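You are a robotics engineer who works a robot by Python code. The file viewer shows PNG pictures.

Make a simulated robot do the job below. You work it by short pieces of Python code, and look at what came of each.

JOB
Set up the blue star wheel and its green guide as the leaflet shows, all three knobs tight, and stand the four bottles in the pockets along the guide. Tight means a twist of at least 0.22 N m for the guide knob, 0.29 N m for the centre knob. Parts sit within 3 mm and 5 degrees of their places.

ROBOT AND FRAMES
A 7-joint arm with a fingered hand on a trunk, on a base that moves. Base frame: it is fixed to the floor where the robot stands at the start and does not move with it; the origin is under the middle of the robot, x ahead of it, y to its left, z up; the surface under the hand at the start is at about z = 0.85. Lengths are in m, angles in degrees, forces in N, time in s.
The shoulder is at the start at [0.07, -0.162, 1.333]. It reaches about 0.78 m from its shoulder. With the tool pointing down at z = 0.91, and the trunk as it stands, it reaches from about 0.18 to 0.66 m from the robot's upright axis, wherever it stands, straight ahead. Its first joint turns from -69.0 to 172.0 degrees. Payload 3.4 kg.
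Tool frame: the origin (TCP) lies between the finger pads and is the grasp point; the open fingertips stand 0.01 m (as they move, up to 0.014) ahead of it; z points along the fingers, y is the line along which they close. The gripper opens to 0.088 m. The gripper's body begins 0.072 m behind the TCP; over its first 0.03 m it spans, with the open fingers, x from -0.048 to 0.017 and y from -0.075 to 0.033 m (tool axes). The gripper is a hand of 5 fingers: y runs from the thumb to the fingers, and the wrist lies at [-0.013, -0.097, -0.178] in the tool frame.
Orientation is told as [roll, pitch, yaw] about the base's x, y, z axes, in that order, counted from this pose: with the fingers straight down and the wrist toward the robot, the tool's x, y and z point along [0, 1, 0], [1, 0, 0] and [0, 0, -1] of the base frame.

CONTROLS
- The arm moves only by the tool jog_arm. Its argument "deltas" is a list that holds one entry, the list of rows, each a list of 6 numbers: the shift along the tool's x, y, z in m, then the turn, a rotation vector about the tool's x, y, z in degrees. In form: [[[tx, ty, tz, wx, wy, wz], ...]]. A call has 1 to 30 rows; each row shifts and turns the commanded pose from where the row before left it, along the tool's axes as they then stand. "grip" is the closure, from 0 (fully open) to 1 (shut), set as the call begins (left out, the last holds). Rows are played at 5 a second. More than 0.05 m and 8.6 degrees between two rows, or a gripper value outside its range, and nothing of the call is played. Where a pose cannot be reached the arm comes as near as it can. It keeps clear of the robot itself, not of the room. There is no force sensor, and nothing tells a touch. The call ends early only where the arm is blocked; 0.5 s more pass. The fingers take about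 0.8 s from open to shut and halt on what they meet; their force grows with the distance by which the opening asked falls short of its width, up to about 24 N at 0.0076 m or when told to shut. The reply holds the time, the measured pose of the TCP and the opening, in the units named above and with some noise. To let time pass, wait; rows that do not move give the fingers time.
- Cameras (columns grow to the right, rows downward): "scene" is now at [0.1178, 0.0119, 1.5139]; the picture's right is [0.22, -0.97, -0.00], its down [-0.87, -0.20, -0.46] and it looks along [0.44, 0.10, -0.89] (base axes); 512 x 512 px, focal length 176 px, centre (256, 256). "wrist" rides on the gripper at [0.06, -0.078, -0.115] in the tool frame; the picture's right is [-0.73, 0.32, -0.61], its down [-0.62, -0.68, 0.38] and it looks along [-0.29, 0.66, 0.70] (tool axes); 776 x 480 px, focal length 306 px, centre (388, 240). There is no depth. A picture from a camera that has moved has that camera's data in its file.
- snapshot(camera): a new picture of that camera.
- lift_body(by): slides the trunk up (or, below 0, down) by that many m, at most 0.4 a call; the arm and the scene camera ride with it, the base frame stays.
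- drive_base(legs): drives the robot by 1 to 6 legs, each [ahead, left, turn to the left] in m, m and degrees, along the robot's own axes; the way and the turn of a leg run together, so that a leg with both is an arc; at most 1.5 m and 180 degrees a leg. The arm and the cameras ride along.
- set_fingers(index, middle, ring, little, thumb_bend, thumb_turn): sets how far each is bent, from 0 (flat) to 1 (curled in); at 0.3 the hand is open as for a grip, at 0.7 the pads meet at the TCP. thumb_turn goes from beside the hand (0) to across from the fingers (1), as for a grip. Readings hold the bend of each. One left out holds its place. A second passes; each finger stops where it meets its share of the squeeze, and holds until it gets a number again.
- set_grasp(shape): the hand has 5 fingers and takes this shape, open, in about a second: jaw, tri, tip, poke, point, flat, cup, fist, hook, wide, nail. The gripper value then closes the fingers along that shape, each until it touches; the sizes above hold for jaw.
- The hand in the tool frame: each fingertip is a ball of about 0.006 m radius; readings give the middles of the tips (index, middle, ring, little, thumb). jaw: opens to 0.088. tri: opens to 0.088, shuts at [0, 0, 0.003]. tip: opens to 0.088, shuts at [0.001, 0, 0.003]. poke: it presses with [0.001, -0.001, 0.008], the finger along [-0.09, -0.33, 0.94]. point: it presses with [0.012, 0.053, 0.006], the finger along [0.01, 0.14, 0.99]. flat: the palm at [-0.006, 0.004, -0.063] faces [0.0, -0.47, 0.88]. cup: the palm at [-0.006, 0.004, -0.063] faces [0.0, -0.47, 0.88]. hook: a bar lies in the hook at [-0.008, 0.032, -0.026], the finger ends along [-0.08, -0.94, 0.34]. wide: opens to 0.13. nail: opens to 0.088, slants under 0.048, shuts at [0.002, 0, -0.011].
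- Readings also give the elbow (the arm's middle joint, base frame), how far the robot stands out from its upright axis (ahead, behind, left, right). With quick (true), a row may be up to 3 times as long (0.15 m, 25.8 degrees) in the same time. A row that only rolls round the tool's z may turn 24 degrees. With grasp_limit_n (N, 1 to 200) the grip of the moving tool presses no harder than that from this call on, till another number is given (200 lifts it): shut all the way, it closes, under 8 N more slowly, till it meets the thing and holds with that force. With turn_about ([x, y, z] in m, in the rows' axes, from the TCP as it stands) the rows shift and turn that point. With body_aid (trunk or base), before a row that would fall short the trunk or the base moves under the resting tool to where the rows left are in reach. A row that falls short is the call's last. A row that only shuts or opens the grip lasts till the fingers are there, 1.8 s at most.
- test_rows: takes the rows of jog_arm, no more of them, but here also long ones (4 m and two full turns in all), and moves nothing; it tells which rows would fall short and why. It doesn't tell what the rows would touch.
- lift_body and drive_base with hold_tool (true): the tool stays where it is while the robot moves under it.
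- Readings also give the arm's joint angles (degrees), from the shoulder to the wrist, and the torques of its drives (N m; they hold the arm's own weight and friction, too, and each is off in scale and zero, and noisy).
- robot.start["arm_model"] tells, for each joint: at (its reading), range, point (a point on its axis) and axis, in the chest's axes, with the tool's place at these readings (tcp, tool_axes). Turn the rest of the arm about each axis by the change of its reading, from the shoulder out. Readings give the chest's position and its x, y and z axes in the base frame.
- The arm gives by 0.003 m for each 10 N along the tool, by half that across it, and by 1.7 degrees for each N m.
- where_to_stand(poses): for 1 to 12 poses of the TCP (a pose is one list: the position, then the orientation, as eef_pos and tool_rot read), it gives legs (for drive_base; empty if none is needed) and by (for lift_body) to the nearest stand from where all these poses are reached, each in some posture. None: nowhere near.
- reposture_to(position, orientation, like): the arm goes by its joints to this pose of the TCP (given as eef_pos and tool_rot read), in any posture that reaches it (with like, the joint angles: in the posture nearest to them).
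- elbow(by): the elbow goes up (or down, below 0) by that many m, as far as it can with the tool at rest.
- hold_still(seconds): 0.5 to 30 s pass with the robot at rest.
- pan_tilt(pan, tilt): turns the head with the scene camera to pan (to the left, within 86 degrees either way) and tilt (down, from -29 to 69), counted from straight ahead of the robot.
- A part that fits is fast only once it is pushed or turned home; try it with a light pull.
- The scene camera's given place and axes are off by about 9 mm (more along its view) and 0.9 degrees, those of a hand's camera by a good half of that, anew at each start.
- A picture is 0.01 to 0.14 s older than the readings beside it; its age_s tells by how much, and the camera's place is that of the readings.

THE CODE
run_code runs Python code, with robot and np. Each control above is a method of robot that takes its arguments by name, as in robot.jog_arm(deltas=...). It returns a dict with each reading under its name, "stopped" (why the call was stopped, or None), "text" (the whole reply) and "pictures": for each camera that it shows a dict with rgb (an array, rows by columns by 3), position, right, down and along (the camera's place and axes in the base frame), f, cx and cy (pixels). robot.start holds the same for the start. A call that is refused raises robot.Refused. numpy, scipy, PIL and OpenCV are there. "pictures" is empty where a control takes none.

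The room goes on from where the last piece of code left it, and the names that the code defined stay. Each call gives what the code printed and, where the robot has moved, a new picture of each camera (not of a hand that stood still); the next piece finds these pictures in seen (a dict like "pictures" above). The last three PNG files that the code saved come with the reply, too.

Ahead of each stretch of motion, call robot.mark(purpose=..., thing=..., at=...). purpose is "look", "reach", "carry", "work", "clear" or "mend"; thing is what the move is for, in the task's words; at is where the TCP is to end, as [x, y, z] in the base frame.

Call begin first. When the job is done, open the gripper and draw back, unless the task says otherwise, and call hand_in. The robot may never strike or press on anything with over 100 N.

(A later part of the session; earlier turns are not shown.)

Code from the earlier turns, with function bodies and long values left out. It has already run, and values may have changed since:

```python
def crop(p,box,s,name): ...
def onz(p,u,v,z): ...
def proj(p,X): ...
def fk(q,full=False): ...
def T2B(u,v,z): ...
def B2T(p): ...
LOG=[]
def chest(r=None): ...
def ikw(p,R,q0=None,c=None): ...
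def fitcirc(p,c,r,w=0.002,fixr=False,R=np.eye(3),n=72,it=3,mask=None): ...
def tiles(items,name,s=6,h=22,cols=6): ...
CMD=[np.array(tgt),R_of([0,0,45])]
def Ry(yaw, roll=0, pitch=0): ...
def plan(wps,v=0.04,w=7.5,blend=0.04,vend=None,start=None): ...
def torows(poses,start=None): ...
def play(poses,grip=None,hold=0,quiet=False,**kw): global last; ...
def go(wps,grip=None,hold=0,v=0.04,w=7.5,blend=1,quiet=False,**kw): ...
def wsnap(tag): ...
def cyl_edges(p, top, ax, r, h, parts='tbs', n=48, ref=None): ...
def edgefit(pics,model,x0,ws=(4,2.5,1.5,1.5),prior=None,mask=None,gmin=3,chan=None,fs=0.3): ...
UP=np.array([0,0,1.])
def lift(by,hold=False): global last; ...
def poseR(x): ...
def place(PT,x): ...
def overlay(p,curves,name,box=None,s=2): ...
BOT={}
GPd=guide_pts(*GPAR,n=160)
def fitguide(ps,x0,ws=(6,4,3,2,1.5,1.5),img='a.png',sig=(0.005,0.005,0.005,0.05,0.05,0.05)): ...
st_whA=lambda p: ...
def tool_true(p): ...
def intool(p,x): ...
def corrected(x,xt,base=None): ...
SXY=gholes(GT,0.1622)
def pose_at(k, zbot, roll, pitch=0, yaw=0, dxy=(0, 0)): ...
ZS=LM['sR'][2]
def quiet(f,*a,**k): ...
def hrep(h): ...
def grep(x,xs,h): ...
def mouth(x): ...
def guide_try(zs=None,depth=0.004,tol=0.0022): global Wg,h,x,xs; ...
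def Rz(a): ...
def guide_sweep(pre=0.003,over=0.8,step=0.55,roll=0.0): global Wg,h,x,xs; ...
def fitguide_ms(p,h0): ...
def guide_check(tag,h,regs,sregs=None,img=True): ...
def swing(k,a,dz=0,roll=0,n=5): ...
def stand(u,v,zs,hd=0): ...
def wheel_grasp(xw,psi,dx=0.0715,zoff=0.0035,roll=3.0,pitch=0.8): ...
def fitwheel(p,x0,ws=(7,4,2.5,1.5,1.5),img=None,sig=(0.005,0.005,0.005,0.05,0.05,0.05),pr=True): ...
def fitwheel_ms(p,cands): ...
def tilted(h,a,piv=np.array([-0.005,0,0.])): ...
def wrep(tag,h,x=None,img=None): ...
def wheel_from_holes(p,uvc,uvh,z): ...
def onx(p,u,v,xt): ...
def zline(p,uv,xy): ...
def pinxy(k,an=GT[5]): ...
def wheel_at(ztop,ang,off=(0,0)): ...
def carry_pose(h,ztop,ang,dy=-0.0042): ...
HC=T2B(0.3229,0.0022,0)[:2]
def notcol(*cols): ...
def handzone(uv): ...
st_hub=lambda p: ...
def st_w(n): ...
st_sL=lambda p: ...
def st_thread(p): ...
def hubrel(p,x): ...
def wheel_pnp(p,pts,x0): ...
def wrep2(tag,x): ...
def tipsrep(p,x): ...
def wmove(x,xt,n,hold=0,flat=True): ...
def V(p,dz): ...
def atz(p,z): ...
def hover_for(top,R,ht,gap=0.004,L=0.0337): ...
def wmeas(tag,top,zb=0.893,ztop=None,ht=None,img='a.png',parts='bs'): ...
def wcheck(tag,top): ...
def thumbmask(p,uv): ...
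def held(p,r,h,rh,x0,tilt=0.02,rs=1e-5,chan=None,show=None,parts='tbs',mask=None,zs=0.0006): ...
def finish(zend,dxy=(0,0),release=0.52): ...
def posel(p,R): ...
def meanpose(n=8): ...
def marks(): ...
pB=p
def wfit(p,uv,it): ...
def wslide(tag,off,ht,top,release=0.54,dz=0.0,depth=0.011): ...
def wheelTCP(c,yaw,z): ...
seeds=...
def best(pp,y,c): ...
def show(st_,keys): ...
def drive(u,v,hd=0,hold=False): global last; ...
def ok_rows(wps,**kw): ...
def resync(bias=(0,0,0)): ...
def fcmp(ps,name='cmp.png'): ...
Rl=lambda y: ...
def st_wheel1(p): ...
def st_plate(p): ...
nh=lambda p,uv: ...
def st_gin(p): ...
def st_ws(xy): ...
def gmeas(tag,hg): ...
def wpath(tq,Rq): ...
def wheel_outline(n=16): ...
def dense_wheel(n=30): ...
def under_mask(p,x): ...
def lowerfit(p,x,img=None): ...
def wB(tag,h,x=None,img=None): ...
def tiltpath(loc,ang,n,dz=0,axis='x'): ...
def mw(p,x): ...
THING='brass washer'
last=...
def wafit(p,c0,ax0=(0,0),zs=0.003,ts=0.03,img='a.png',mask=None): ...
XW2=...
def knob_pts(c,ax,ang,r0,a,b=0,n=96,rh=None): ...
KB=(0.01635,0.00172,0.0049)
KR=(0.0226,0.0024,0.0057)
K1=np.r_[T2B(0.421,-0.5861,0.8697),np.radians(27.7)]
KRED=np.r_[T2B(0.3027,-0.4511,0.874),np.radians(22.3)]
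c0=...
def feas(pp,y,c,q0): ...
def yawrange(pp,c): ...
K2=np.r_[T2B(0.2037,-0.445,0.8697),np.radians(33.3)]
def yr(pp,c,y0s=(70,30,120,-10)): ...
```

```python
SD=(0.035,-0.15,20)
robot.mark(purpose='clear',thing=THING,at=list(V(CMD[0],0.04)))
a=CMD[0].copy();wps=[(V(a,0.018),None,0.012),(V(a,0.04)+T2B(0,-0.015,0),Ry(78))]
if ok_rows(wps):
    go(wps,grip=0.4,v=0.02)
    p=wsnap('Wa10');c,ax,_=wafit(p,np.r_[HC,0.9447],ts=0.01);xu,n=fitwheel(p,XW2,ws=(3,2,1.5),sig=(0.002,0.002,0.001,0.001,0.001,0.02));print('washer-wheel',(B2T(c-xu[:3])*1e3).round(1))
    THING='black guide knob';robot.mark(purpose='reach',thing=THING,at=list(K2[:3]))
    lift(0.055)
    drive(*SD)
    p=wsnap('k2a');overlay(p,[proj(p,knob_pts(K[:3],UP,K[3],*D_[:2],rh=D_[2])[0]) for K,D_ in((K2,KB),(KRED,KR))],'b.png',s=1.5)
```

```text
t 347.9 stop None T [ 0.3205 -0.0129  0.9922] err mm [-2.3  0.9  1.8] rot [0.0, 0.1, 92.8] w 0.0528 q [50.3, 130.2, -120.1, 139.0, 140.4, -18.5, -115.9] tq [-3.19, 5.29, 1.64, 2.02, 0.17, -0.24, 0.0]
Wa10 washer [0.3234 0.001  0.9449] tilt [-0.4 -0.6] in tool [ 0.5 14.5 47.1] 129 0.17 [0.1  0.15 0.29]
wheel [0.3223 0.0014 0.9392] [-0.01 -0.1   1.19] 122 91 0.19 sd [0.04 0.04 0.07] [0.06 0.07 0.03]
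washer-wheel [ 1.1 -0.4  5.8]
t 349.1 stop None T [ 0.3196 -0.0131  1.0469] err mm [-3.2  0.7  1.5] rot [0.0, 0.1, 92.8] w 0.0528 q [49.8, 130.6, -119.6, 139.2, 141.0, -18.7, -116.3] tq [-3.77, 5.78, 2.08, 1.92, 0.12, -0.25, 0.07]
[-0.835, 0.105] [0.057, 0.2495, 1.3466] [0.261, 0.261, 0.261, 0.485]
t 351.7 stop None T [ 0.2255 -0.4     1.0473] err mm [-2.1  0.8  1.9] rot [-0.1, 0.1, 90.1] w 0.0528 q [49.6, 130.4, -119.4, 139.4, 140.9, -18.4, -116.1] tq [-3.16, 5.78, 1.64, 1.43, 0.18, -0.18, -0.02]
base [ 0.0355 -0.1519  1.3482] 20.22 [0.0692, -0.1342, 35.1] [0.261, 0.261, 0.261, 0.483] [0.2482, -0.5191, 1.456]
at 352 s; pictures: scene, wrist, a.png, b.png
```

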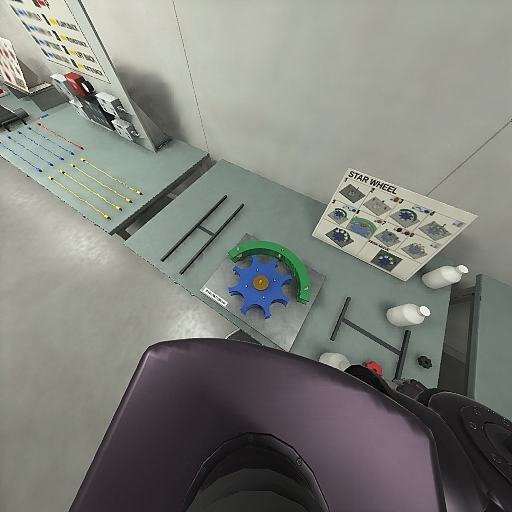

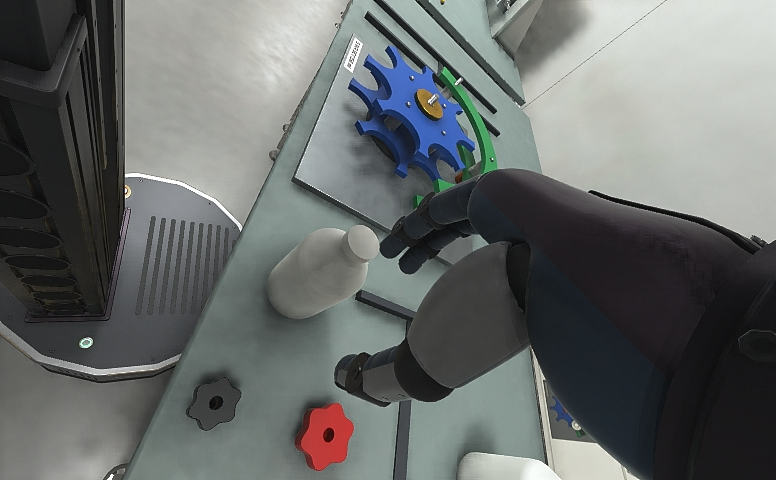

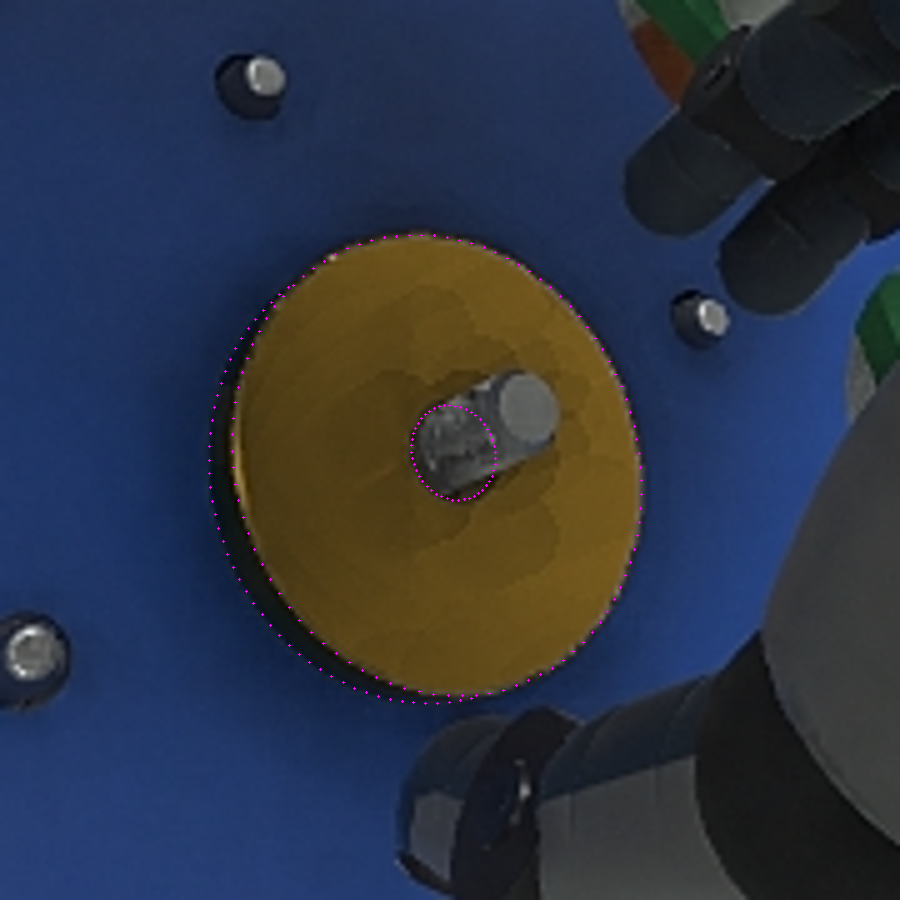

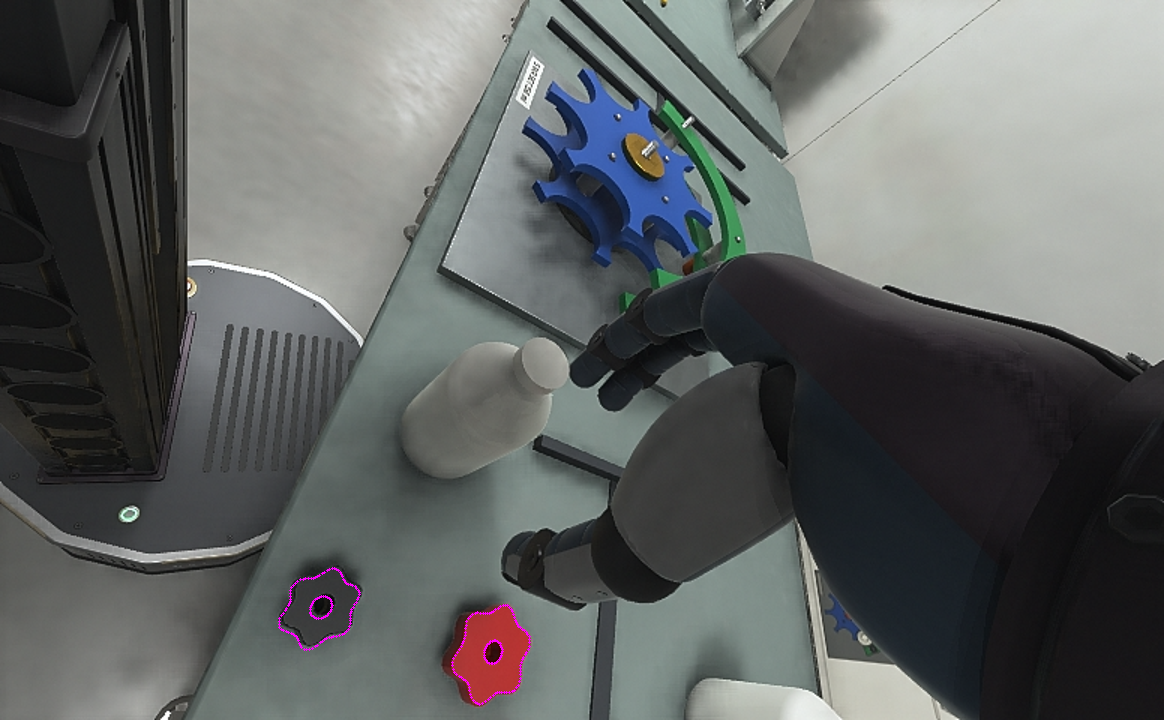

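```python
def kfit(p,K,D_,free_z=False,tilt=False,img='a.png',hh=70,zs=0.002,ts=0.03,multi=False,mask=None,ws=(4,2.5,1.5,1.2),pr=True):
    t,R=tool_true(p);K=np.array(K,float);K=np.r_[K,0,0] if len(K)==4 else K
    def m(p,y):
        ax=np.r_[y[4:6],1];return knob_pts(y[:3],ax/np.linalg.norm(ax),y[3],*D_[:2],n=132,rh=D_[2])
    sg=np.array([0.01,0.01,zs if free_z else 5e-5,1,ts if tilt else 1e-4,ts if tilt else 1e-4]);bst=None
    for da in(np.radians([0,10,20,30,40,50]) if multi else [0]):
        x0=K+[0,0,0,da,0,0]
        y,i=edgefit(p,m,x0,ws=ws,gmin=1.5,mask=mask,prior=lambda y:(y-x0)/sg)
        E,N,ok=i['dat'][0];e=np.abs(((proj(p,m(p,y)[0])-E)*N).sum(1))[ok];sc_=(e<0.35).sum()
        if bst is None or sc_>bst[0]:bst=(sc_,y,i)
    sc_,y,i=bst
    if pr:print(p['tag'],'knob',B2T(y[:3]).round(4),'lobe',round(np.degrees(y[3])%60,1),'tilt',np.degrees(B2T(np.r_[y[4:6],1])[:2]).round(1),'in tool',(R.T@(y[:3]-t)*1e3).round(1),sc_,i['n'],i['med'],(i['sd'][:3]*1e3).round(2))
    if img:
        b=gam(p);tiles([(b,proj(p,y[:3]),[proj(p,m(p,y)[0])],p['tag'])],img,h=hh,s=int(420/hh))
    return y
def gam(p,g=0.6):
    q=dict(p);q['rgb']=(255*(p['rgb']/255.)**g).astype(np.uint8);return q
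K2=kfit(p,K2,KB,img=None);KRED=kfit(p,KRED,KR,img=None)
cb,rr,e,fr=fitcirc(p,BOT['b3'],0.0146,0.004);print('b3',B2T(cb),rr)
yaw=np.degrees(K2[3])%60+30;R=Ry(yaw);g=V(K2[:3],-0.0015)+T2B(0.0015,-0.0005,0)
wps=[(atz(g,1.0),R),(atz(g,0.91),R),(g,R,0.014)]
if ok_rows(wps):
    go(wps,grip=0.42,grasp_limit_n=200);print(last['elbow'])
    p=wsnap('k2b');K2=kfit(p,K2,KB,free_z=True)
```

```text
k2a knob [ 0.2059 -0.4433  0.8641] lobe 32.0 tilt [0. 0.] in tool [  8.3 -46.8 182.7] 96 162 0.2 [0.1  0.07 0.58]
k2a knob [ 0.2988 -0.4515  0.8816] lobe 22.2 tilt [0. 0.] in tool [-83.6 -30.8 165.4] 125 164 0.11 [0.21 0.09 0.41]
b3 [ 0.24203642 -0.32623807  0.98147904] 0.01457294084200153
would fall short: row 5, 6, 7, 8, 9 (row 5: joint 2, 3 at its end (1 is at the shoulder); short by 0.019 m and 0.0 degrees; another posture of the arm reaches the last pose; with body_aid the robot looks for a place from which the rows are in reach)
fingertips at the last pose, as now bent (base frame): [[0.313, -0.344, 0.861], [0.327, -0.346, 0.861], [0.332, -0.387, 0.91], [0.341, -0.39, 0.916], [0.305, -0.409, 0.862]]
at 352 s; pictures: scene, wrist
```

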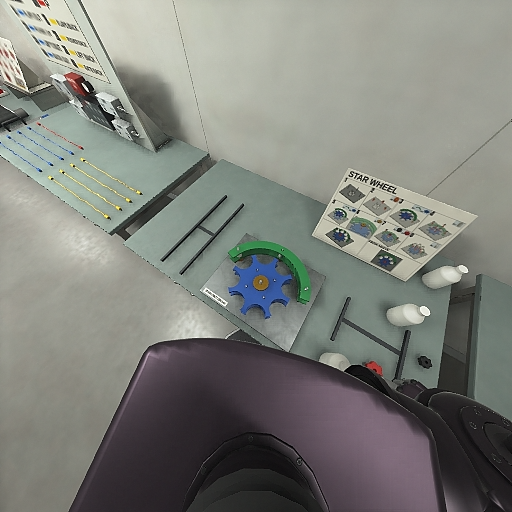

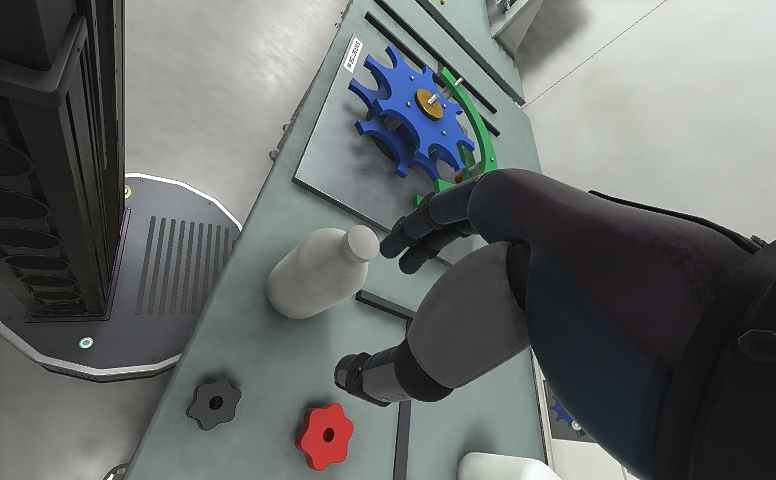

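```python
def kfit(p,K,D_,free_z=False,tilt=False,img='a.png',hh=70,zs=0.002,ts=0.03,multi=False,mask=None,ws=(4,2.5,1.5,1.2),pr=True):
    t,R=tool_true(p);K=np.array(K,float);K=np.r_[K,0,0] if len(K)==4 else K
    fr=np.array([1,1,free_z,1,tilt,tilt],bool);sg=np.array([0.01,0.01,zs,1,ts,ts])[fr];bst=None
    def full(y,x0): z=x0.copy();z[fr]=y;return z
    def mm(y):
        ax=np.r_[y[4:6],1];return knob_pts(y[:3],ax/np.linalg.norm(ax),y[3],*D_[:2],n=132,rh=D_[2])
    for da in(np.radians([0,10,20,30,40,50]) if multi else [0]):
        x0=K+[0,0,0,da,0,0]
        y,i=edgefit(p,lambda p,y:mm(full(y,x0)),x0[fr],ws=ws,gmin=1.5,mask=mask,prior=lambda y:(y-x0[fr])/sg);y=full(y,x0)
        E,N,ok=i['dat'][0];e=np.abs(((proj(p,mm(y)[0])-E)*N).sum(1))[ok];sc_=(e<0.35).sum()
        if bst is None or sc_>bst[0]:bst=(sc_,y,i)
    sc_,y,i=bst
    if pr:print(p['tag'],'knob',B2T(y[:3]).round(4),'lobe',round(np.degrees(y[3])%60,1),'tilt',np.degrees(B2T(np.r_[y[4:6],1])[:2]).round(1),'in tool',(R.T@(y[:3]-t)*1e3).round(1),sc_,i['n'],i['med'],(i['sd'][:3]*1e3).round(2))
    if img: tiles([(gam(p),proj(p,y[:3]),[proj(p,mm(y)[0])],p['tag'])],img,h=hh,s=int(420/hh))
    return y
K2=kfit(p,np.r_[T2B(0.2037,-0.445,0.8697),np.radians(33.3)],KB,hh=40);KRED=kfit(p,np.r_[T2B(0.3027,-0.4511,0.874),np.radians(22.3)],KR,img='b.png',hh=45)
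def elb(q,c=None):
    cp,cR=c or chest();return B2T(cp+cR@fk(q,True)[2][3])
def manifold(pp,R,q0,steps=30,d=4):
    out=[]
    for sg in(-1,1):
        q=np.array(q0,float);nprev=None;L=[]
        for k in range(steps):
            pp_,RR,ps,ax=fk(q,True);J=np.vstack([np.cross(ax,pp_-ps).T,ax.T]);nv=np.linalg.svd(J)[2][-1]
            if nprev is None: nv=nv*sg*np.sign(nv[2] if abs(nv[2])>1e-3 else 1)
            elif nv@nprev<0:nv=-nv
            nprev=nv;q2,e,er=ikw(pp,R,q+nv*d*2.5)
            if e>0.001 or np.abs(q2-q).max()<1:break
            q=q2;L.append(q)
        out=L[::-1]+out if sg==-1 else out+L
    return out
for q in manifold(CMD[0],CMD[1],last['joint angles'])[::2]:
    qq=q
    for z in np.linspace(1.03,0.868,8): qq,e,er=ikw(atz(K2,z),Ry(63),qq)
    print(q.round(),elb(q).round(2),'->',qq.round(),elb(qq).round(2),round(e,3))
```

```text
k2a knob [ 0.2047 -0.4435  0.8697] lobe 32.6 tilt [0. 0.] in tool [  9.4 -47.3 177.1] 79 160 0.37 [0.05 0.04 6.23]
k2a knob [ 0.3023 -0.4511  0.874 ] lobe 22.1 tilt [0. 0.] in tool [-86.8 -29.5 173. ] 67 138 0.38 [0.05 0.08 5.25]
[  82.  145. -125.  138.  107.  -47.  -84.] [-0.   -0.54  1.36] -> [ 105.  145. -145.  106.  107.  -49.  -96.] [ 0.01 -0.53  1.26] 0.055
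[  72.  140. -124.  138.  113.  -36.  -89.] [ 0.03 -0.56  1.4 ] -> [ 105.  145. -145.  106.  107.  -49.  -96.] [ 0.01 -0.53  1.26] 0.055
[  62.  135. -122.  138.  123.  -27.  -98.] [ 0.07 -0.56  1.43] -> [ 105.  145. -145.  106.  107.  -49.  -96.] [ 0.01 -0.53  1.26] 0.055
[  54.  131. -120.  138.  135.  -21. -110.] [ 0.09 -0.56  1.45] -> [ 105.  145. -145.  106.  107.  -49.  -96.] [ 0.01 -0.53  1.26] 0.055
[  44.  128. -117.  138.  155.  -17. -129.] [ 0.13 -0.56  1.46] -> [  69.  114. -145.  117.  162.  -12. -131.] [ 0.15 -0.59  1.37] 0.071
at 352 s; pictures: a.png, b.png
```

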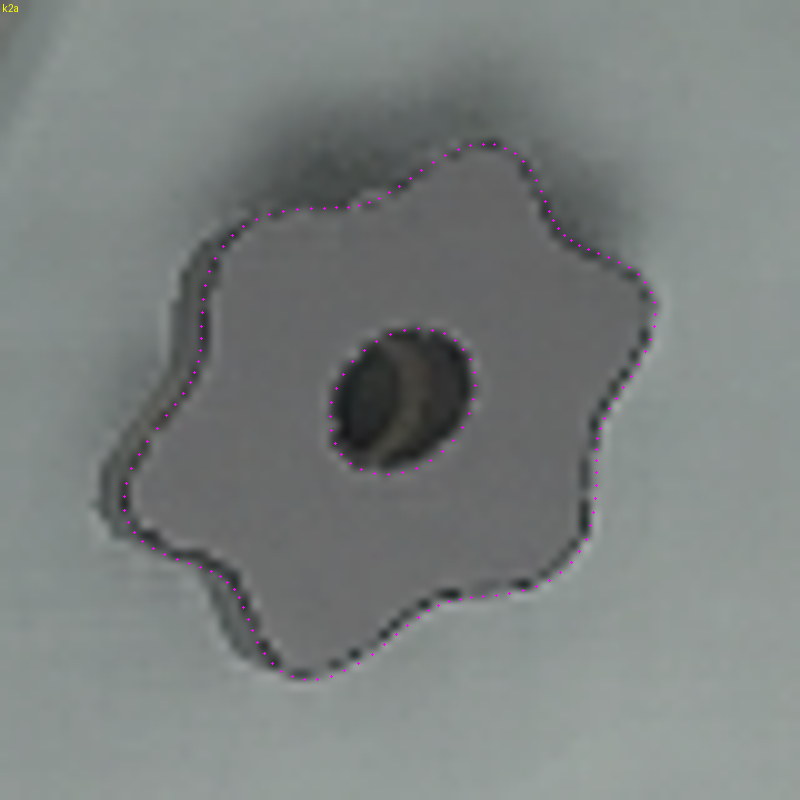

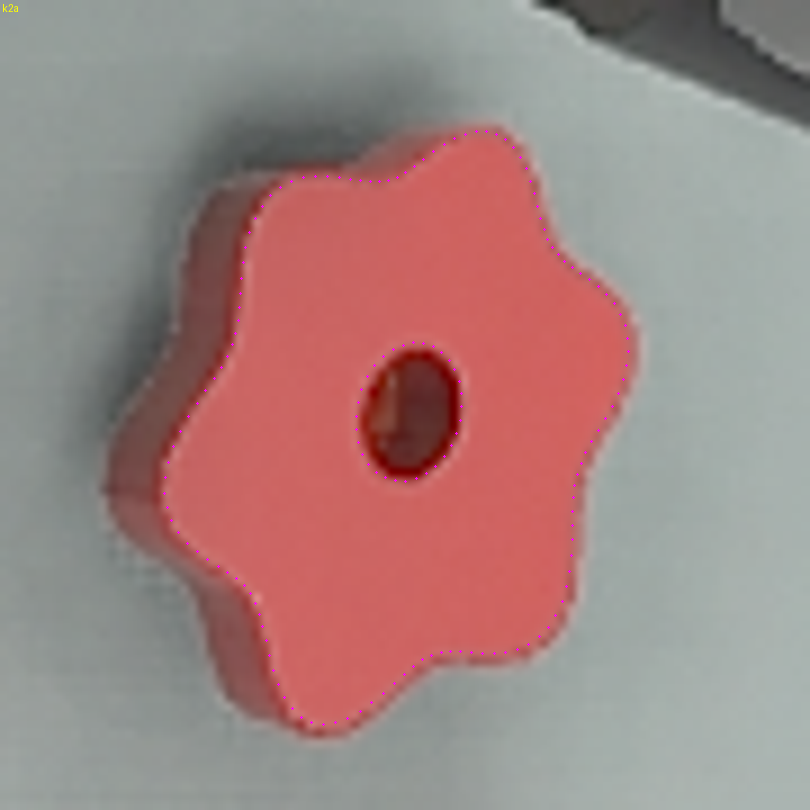

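```python
g=V(K2[:3],-0.0015)
mg,qb=best(g,63,chest());print(mg,qb.round())
for q in manifold(g,Ry(63),qb)[::2]:
    qq=q;L=[]
    for z in np.linspace(0.868,1.05,8): qq,e,er=ikw(atz(K2,z),Ry(63),qq)
    print(q.round(),elb(q).round(2),'up->',qq.round(),elb(qq).round(2),round(e,3))
print(last['joint angles'])
for y in(63,3):
  for dz in(0,):
    t_=robot.test_rows(deltas=[torows([(atz(g,1.03)+T2B(0.08,-0.02,0),Ry(y)),(atz(g,1.0),Ry(y)),(g,Ry(y))])])['text'];print(y,t_)
```

```text
22.346074044531463 [  18.   84. -125.  104.   78.   43.  -39.]
[  36.   82. -145.  104.   81.   47.  -39.] [ 0.28 -0.56  1.29] up-> [  17.  124. -116.  132.   48.   33.  -18.] [ 0.2  -0.55  1.49] 0.0
[  25.   83. -132.  104.   79.   45.  -39.] [ 0.27 -0.56  1.29] up-> [  12.  122. -114.  132.   52.   35.  -22.] [ 0.21 -0.55  1.49] 0.0
[   5.   85. -110.  104.   76.   42.  -38.] [ 0.26 -0.56  1.29] up-> [  -2.  120. -107.  132.   60.   43.  -30.] [ 0.25 -0.54  1.48] 0.0
[ -9.  85. -95. 104.  75.  40. -37.] [ 0.25 -0.57  1.29] up-> [ -15.  118. -100.  132.   65.   49.  -35.] [ 0.28 -0.54  1.47] 0.0
[-22.  85. -81. 104.  74.  39. -37.] [ 0.25 -0.57  1.3 ] up-> [-28. 118. -92. 132.  69.  56. -38.] [ 0.31 -0.53  1.45] 0.0
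[-36.  85. -66. 104.  72.  38. -36.] [ 0.24 -0.57  1.3 ] up-> [-42. 118. -84. 132.  73.  63. -41.] [ 0.33 -0.52  1.44] 0.0
[-49.  84. -51. 104.  70.  36. -35.] [ 0.23 -0.57  1.3 ] up-> [-54. 119. -77. 132.  76.  69. -43.] [ 0.35 -0.51  1.42] 0.0
[-62.  82. -37. 104.  67.  34. -34.] [ 0.22 -0.58  1.3 ] up-> [-63. 120. -72. 132.  77.  74. -44.] [ 0.37 -0.5   1.4 ] 0.0
[49.6, 130.4, -119.4, 139.4, 140.9, -18.4, -116.1]
63 would fall short: row 3 (row 3: joint 2, 3 at its end (1 is at the shoulder); short by 0.062 m and 0.0 degrees; another posture of the arm reaches the last pose; with body_aid the robot looks for a place from which the rows are in reach)
fingertips at the last pose, as now bent (base frame): [[0.31, -0.344, 0.866], [0.324, -0.346, 0.866], [0.329, -0.387, 0.915], [0.338, -0.39, 0.921], [0.303, -0.409, 0.867]]
3 every row is in reach
fingertips at the last pose, as now bent (base frame): [[0.339, -0.36, 0.866], [0.344, -0.373, 0.866], [0.311, -0.399, 0.915], [0.313, -0.407, 0.921], [0.279, -0.387, 0.867]]
at 352 s; pictures: scene, wrist
```

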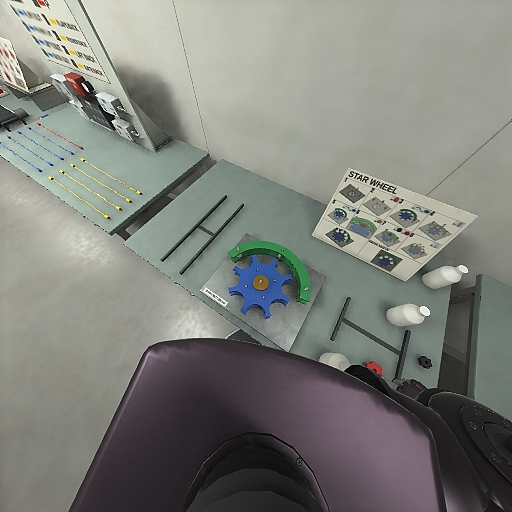

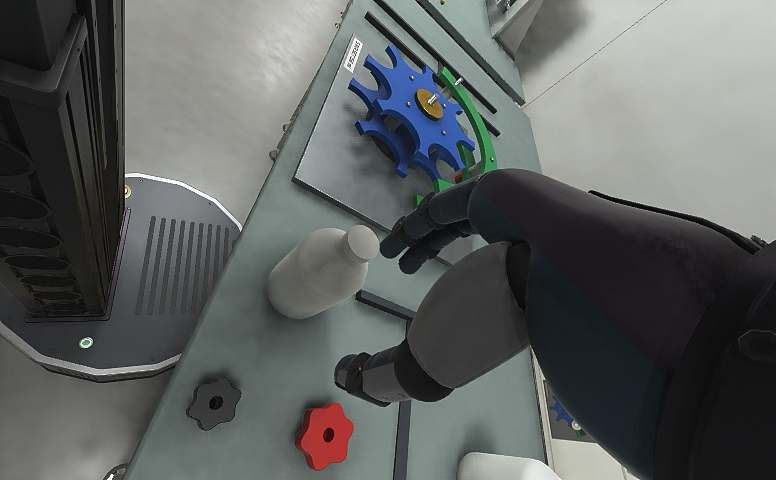

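```python
yaw=np.degrees(K2[3])%60-30;R=Ry(yaw);g=V(K2[:3],-0.0015)+T2B(0.0015,-0.0005,0)
wps=[(atz(g,1.025)+T2B(0.01,0,0),Ry(20)),(atz(g,0.98),R),(atz(g,0.91),R),(g,R,0.014)]
if ok_rows(wps):
    go(wps,grip=0.42,grasp_limit_n=200);print(last['elbow'])
    p=wsnap('k2b');K2=kfit(p,K2,KB,free_z=True)
```

```text
would fall short: row 8, 10, 11, 12, 13, 14, 15, 16 (row 8: joint 2 at its end (1 is at the shoulder); short by 0.005 m and 6.0 degrees; another posture of the arm reaches the last pose; with body_aid the robot looks for a place from which the rows are in reach)
fingertips at the last pose, as now bent (base frame): [[0.34, -0.361, 0.866], [0.345, -0.374, 0.866], [0.312, -0.399, 0.915], [0.314, -0.408, 0.921], [0.28, -0.387, 0.867]]
at 352 s; pictures: scene, wrist
```

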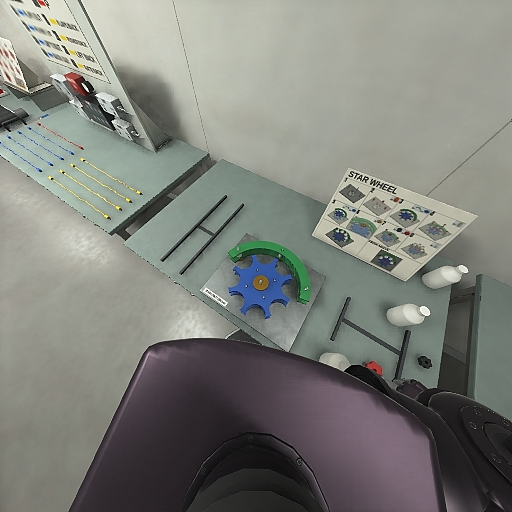

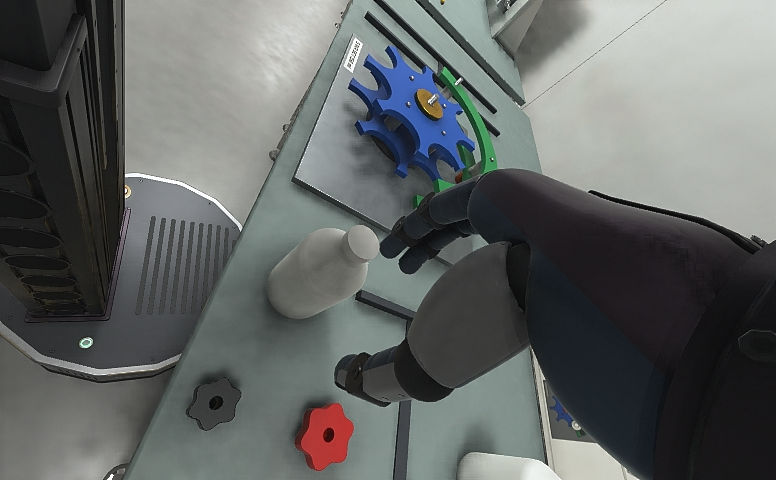

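```python
yaw=57.7;R=Ry(yaw);g=V(K1[:3],-0.0015)+T2B(0.0015,-0.0005,0)
wps=[(atz(0.12*CMD[0]+0.88*g,1.02),Ry(60)),(atz(g,0.97),R),(atz(g,0.91),R),(g,R,0.014)]
if ok_rows(wps):
    robot.mark(purpose='reach',thing=THING,at=list(g))
    go(wps,grip=0.42,grasp_limit_n=200);print(last['elbow'])
    p=wsnap('k1b');K1=kfit(p,K1,KB,free_z=True)
```

```text
t 356.8 stop None T [ 0.419  -0.5891  0.872 ] err mm [-3.5 -2.5  3.8] rot [-0.2, 0.1, 72.6] w 0.0499 q [158.5, 131.8, -147.4, 49.1, 95.3, -74.3, -104.4] tq [-0.41, -9.82, 3.31, 2.68, 0.45, -0.07, 0.05]
[0.3234, -0.4532, 1.1594]
k1b knob [ 0.4224 -0.5852  0.8717] lobe 27.5 tilt [0. 0.] in tool [-0.4  4.9 -0.3] 96 160 0.3 [0.15 0.11 0.22]
at 357 s; pictures: scene, wrist, a.png
```

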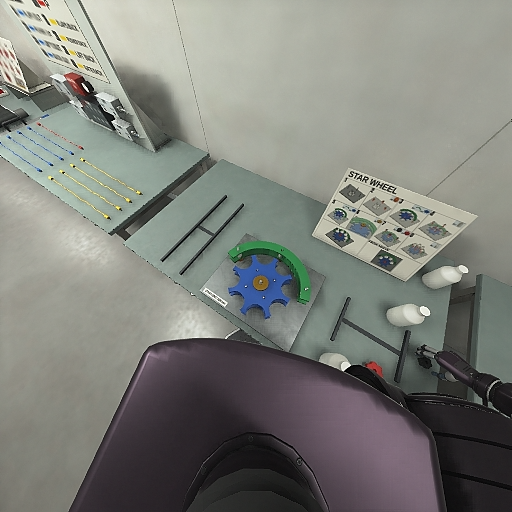

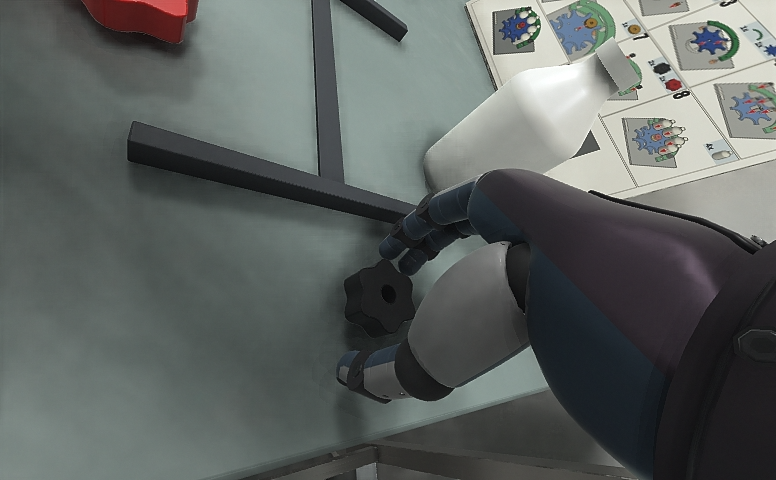

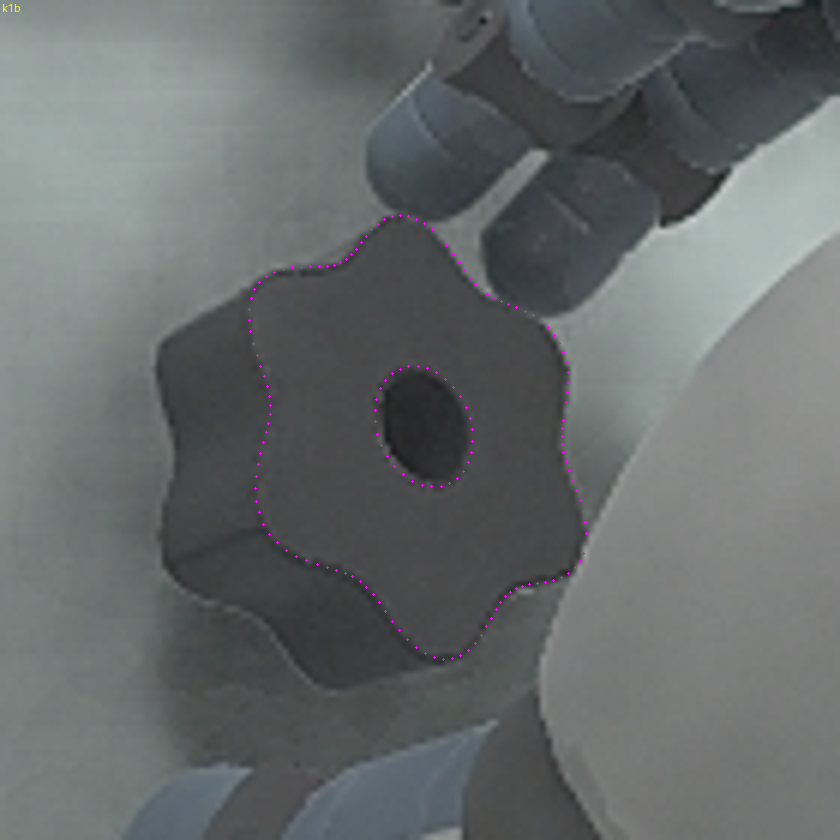

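```python
def kside(c,ang,D_,th,p):
    P,T=knob_pts(c-[0,0,th],UP,ang,*D_[:2],n=132);Nn=np.c_[T[:,1],-T[:,0],0*T[:,0]];v=p['position']-P;v/=np.linalg.norm(v,axis=1)[:,None]
    return P,T,(Nn*v).sum(1)>0.2
P_,T_,vis=kside(K1[:3],K1[3],KB,0.012,p)
def m(p,y):
    A,B=knob_pts(y[:3],UP,y[3],0.01635,y[4],n=132,rh=y[5]);P,T,_=kside(y[:3],y[3],(0.01635,y[4]),y[6],p)
    return np.vstack([A,P[vis]]),np.vstack([B,T[vis]])
y,i=edgefit(p,m,np.r_[K1[:4],0.00172,0.0045,0.012],ws=(3,2,1.5,1.2),gmin=1.5,mask=lambda p,uv:uv[:,0]<411);print(B2T(y[:3]).round(4),np.degrees(y[3]),(y[4:]*1e3).round(2),i['n'],i['med'],(tool_true(p)[1].T@(y[:3]-tool_true(p)[0])*1e3).round(1))
tiles([(gam(p),proj(p,y[:3]),[proj(p,m(p,y)[0])],'')],'a.png',h=60,s=7)
hvR=np.r_[SXY[0,:2],ZS+0.021+0.004]
for ye in(180,237):
    a=CMD[0].copy()
    wps=[(atz(a,0.93),None,0.025),(atz(a,1.0),None),(atz(0.75*a+0.25*hvR,1.04),Ry(80)),(atz(0.1*a+0.9*hvR,1.01),Ry(ye-20)),(hvR,Ry(ye),0.015)]
    print(ye,ok_rows(wps));q=np.array(last['joint angles'])
    for j,(pp,RR) in enumerate(plan(wps)):
        q,e,er=ikw(pp,RR,q)
        if j%4==0:print('  ',q.round(),elb(q).round(2),round(e,3))
```

```text
[ 0.422  -0.5853  0.8722] 27.769829055767705 [ 1.75  4.37 14.07] 176 0.19 [-0.1  4.6 -0.8]
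180 True
   [ 159.  132. -145.   50.   93.  -76. -103.] [ 0.19 -0.52  1.16] 0.0
   [ 136.  128. -129.   78.  101.  -79.  -83.] [ 0.15 -0.56  1.21] 0.0
   [ 130.  121. -135.  104.  106.  -79.  -82.] [ 0.16 -0.57  1.24] 0.0
   [ 114.   91. -145.  112.  120.  -58.  -95.] [ 0.28 -0.56  1.33] 0.0
   [ 101.   60. -139.  113.  127.  -51. -104.] [ 0.41 -0.46  1.36] 0.0
   [  93.   39. -133.  104.  127.  -56. -113.] [ 0.46 -0.36  1.34] 0.0
237 True
   [ 159.  132. -145.   50.   93.  -76. -103.] [ 0.19 -0.52  1.16] 0.0
   [ 137.  128. -129.   77.  101.  -79.  -83.] [ 0.15 -0.56  1.21] 0.0
   [ 128.  120. -133.  101.  107.  -79.  -84.] [ 0.16 -0.57  1.25] 0.0
   [ 123.  101. -145.  105.  117.  -73. -100.] [ 0.24 -0.57  1.3 ] 0.0
   [ 110.   78. -145.  109.  123.  -66. -115.] [ 0.34 -0.53  1.35] 0.0
   [ 103.   58. -141.  110.  122.  -66. -125.] [ 0.41 -0.45  1.37] 0.0
   [  98.   39. -136.  109.  118.  -70. -132.] [ 0.46 -0.36  1.36] 0.0
   [  94.   23. -134.  104.  112.  -74. -141.] [ 0.47 -0.27  1.35] 0.0
at 357 s; pictures: scene, wrist, a.png
```

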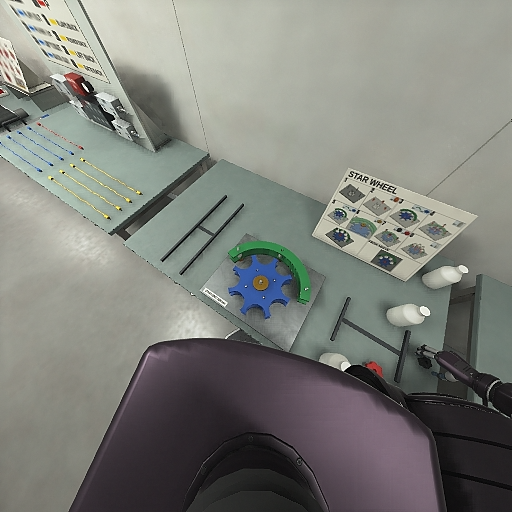

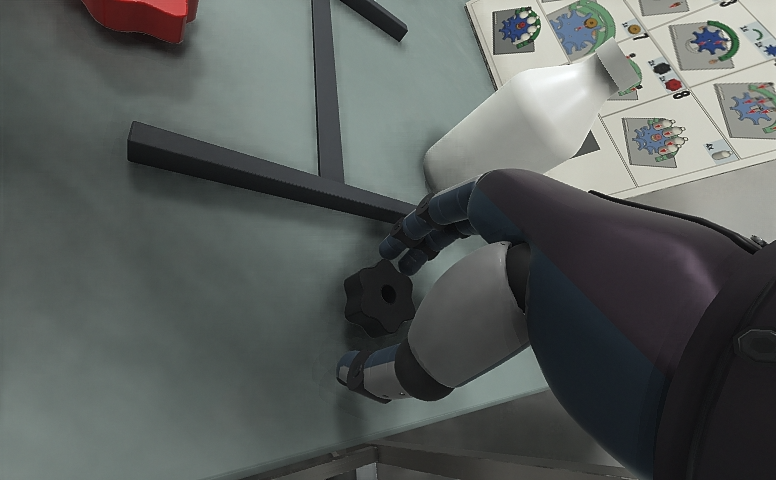

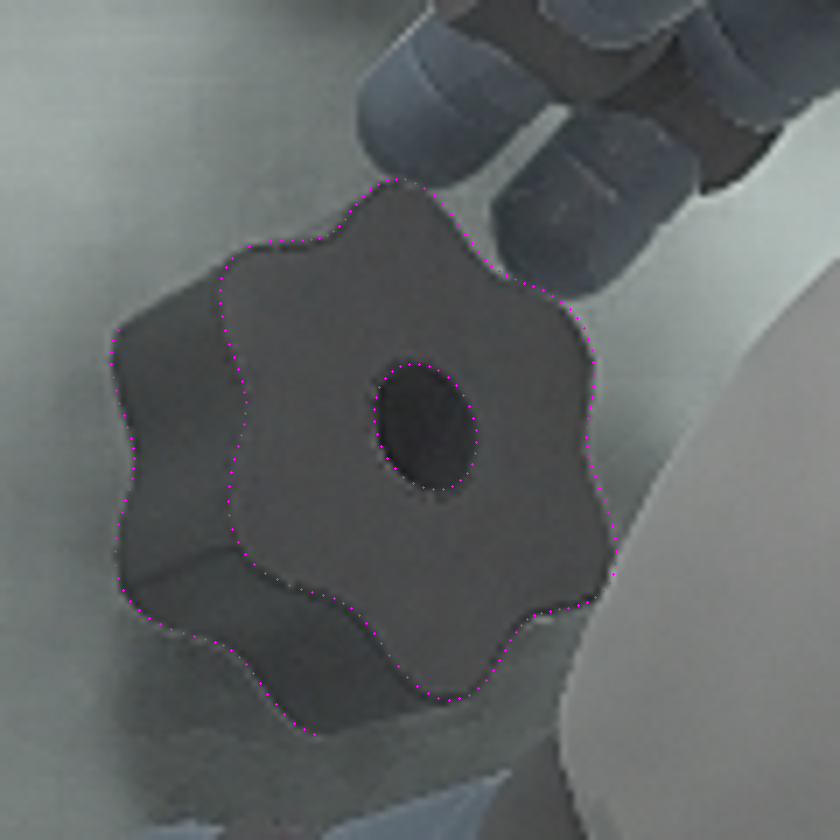

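```python
KB=(0.0162,0.0018,0.0044);KR=(0.0225,0.0025,0.0054);HB=0.022
play([(CMD[0]+CMD[1]@[0,0.0042,0.0012],CMD[1])],grip=0.5,quiet=True)
play([],grip=0.78,hold=3,grasp_limit_n=15);print(last['fingertips'])
p=wsnap('k1c');K=kfit(p,K1,KB,free_z=True,img=None);t,R=tool_true(p);hk=R.T@(K[:3]-t)
R2=Ry(235);hv=np.r_[SXY[0,:2],ZS+HB+0.005]-R2@hk;a=CMD[0].copy()
wps=[(atz(a,0.93),None,0.02),(atz(a,0.99),None),(atz(0.75*a+0.25*hv,1.04),Ry(80)),(atz(0.1*a+0.9*hv,1.01),Ry(218)),(hv,R2,0.015)]
if ok_rows(wps,w=8.3):
    robot.mark(purpose='carry',thing=THING,at=list(hv))
    go(wps,w=8.3);print(last['elbow'],last["joints allow a turn about the tool's z of"])
    p=wsnap('k1d');t,R=tool_true(p);K=kfit(p,np.r_[t+R@hk,K[3]+np.radians(235-57.7)],KB,free_z=True,tilt=True)
```

```text
t 359.1 stop None T [ 0.4216 -0.5838  0.8697] err mm [-3.2 -0.8  2.7] rot [-0.2, 0.0, 72.6] w 0.026 q [159.2, 132.1, -147.6, 49.2, 94.7, -74.2, -104.0] tq [0.07, -10.31, 3.29, 2.51, 0.43, -0.09, 0.02]
[[0.0065, 0.0188, 0.0033], [-0.0078, 0.0189, 0.0026], [-0.0205, -0.006, -0.0514], [-0.0292, -0.0054, -0.0569], [0.0009, -0.019, 0.002]]
k1c knob [ 0.4229 -0.5834  0.8724] lobe 27.0 tilt [0. 0.] in tool [ 0.2  1.1 -3.2] 89 147 0.23 [0.14 0.11 0.21]
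t 366.2 stop None T [ 0.3915 -0.1442  0.9796] err mm [-2.4 -1.6  1.2] rot [-0.4, 0.0, -110.1] w 0.0256 q [91.5, 19.0, -132.5, 102.6, 110.2, -75.8, -142.4] tq [10.37, -0.25, 3.6, 0.58, 0.22, -0.31, 0.05]
[0.5157, -0.1214, 1.3329] [120.0, -80.0]
k1d knob [ 0.393  -0.1436  0.9845] lobe 25.3 tilt [-1.  -2.3] in tool [ 0.8 -0.3 -5.2] 102 147 0.2 [0.22 0.14 0.3 ]
at 366 s; pictures: scene, wrist, a.png
```

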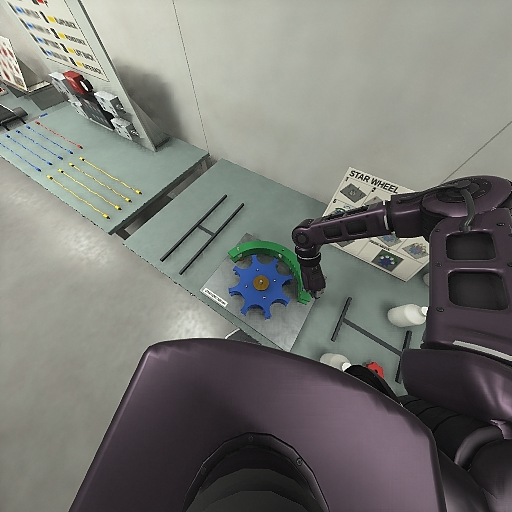

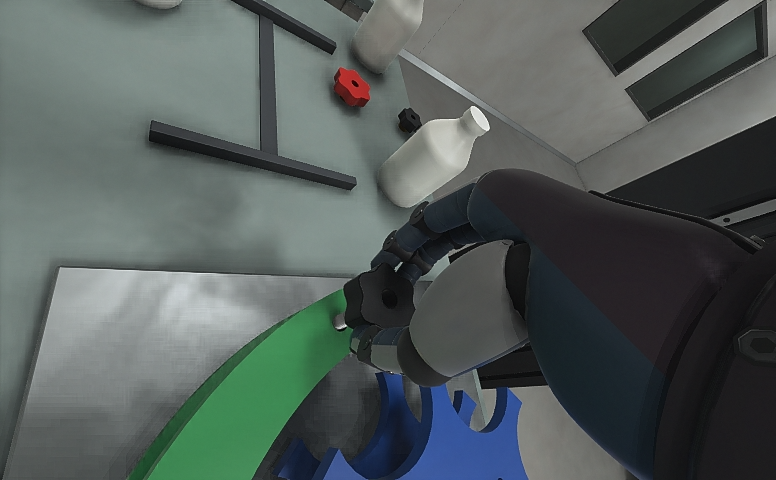

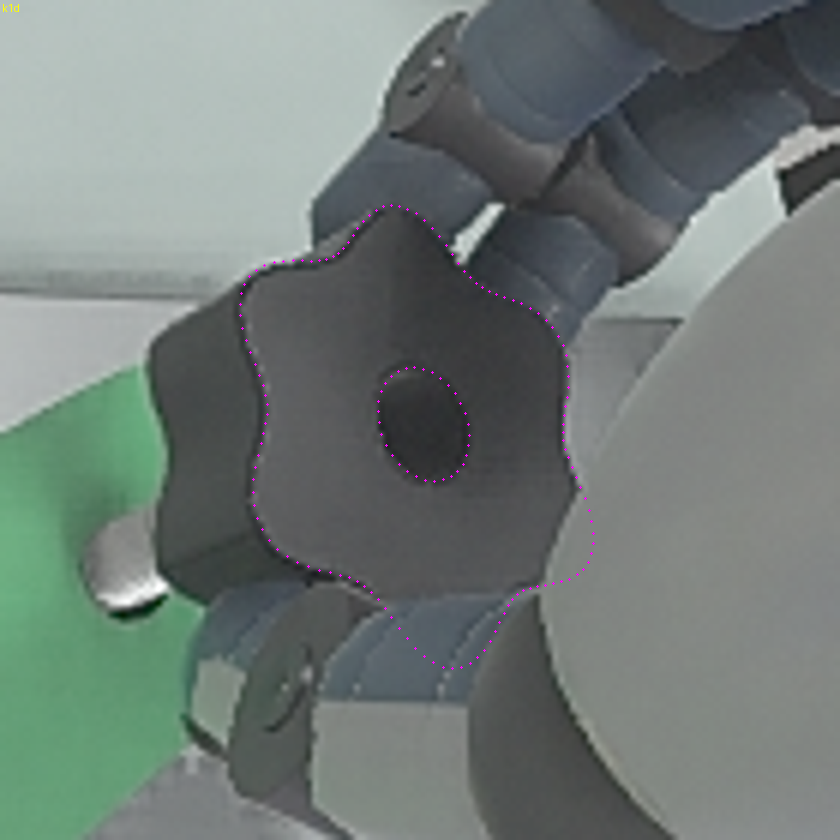

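```python
pk1b=[q for q in LOG if q['tag']=='k1b'][0];pk2a=[q for q in LOG if q['tag']=='k2a'][0]
# joint fit of the black knob on the table from the far and the near picture
vis_={}
def mj(q,y):
    off=y[7:10] if q is pB else y[10:13]
    A,B=knob_pts(y[:3]+off,UP,y[3],y[4],y[5],n=132,rh=None)
    if q is pB:return A,B
    P,T,_=kside(y[:3]+off,y[3],(y[4],y[5]),y[6],q);return np.vstack([A,P[vis]]),np.vstack([B,T[vis]])
y0=np.r_[T2B(0.4217,-0.5855,0.8722),np.radians(27.7),0.0162,0.0018,0.014,np.zeros(6)]
for z0 in(0.871,0.8735):
    y0[2]=z0
    y,i=edgefit([pB,pk1b],mj,y0,ws=(4,2,1.5,1.2),gmin=1.5,mask=lambda p,uv:uv[:,0]<411,prior=lambda y:y[7:]/0.0006*2);print(B2T(y[:3]).round(4),(y[4:]*1e3).round(2),i['n'],i['med'])
XG2=pose_at(1,0.9272,0,dxy=(-0.0003,0.0004))
def st_g2(a0,a1,parts='io'):
    def f(p):
        a=np.radians(np.linspace(a0,a1,24));R=poseR(XG2[3:6]);P=[];T=[]
        for r in [r for r,k in((0.1456,'i'),(0.1791,'o')) if k in parts]:P.append(XG2[:3]+np.c_[r*np.cos(a),r*np.sin(a),0*a]@R.T);T.append(np.c_[-np.sin(a),np.cos(a),0*a]@R.T)
        return np.vstack(P),np.vstack(T)
    return f
m=lambda p,x:cyl_edges(p,np.r_[x[0],x[1],0.941],UP,0.004,0.0038,'b',n=60)
xs,i=edgefit(p,m,SXY[0,:2],ws=(4,2.5,1.5));print('stud',B2T(np.r_[xs,0]).round(4),i['n'],i['med'])
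xg=fitguide([p],XG2,ws=(3,2,1.5),img=None,sig=(0.002,0.002,0.001,0.001,0.001,0.003))
overlay(gam(p),[proj(p,m(p,xs)[0]),proj(p,place(GPd,xg)[0])],'a.png',(250,260,400,400),6)
crop(gam(p),(320,50,440,150),8,'b.png')
```

```text
[ 0.421  -0.5861  0.8736] [16.13  1.7  13.89  0.22 -0.29 -0.05 -0.22  0.29  0.05] 277 0.11
[ 0.421  -0.5861  0.8736] [16.13  1.7  13.89  0.22 -0.29 -0.05 -0.22  0.29  0.05] 277 0.11
stud [ 0.3926 -0.1425  0.    ] 30 0.53
guide [0.324  0.0052 0.9393] [ 0.02 -0.03  0.34] 61 0.38 sd [0.19 0.19 0.47] [0.12 0.12 0.11]
[[0.3935, -0.1413, 0.9393], [0.4862, 0.0062, 0.9394], [0.3918, 0.1526, 0.9394]]
at 366 s; pictures: a.png, b.png
```

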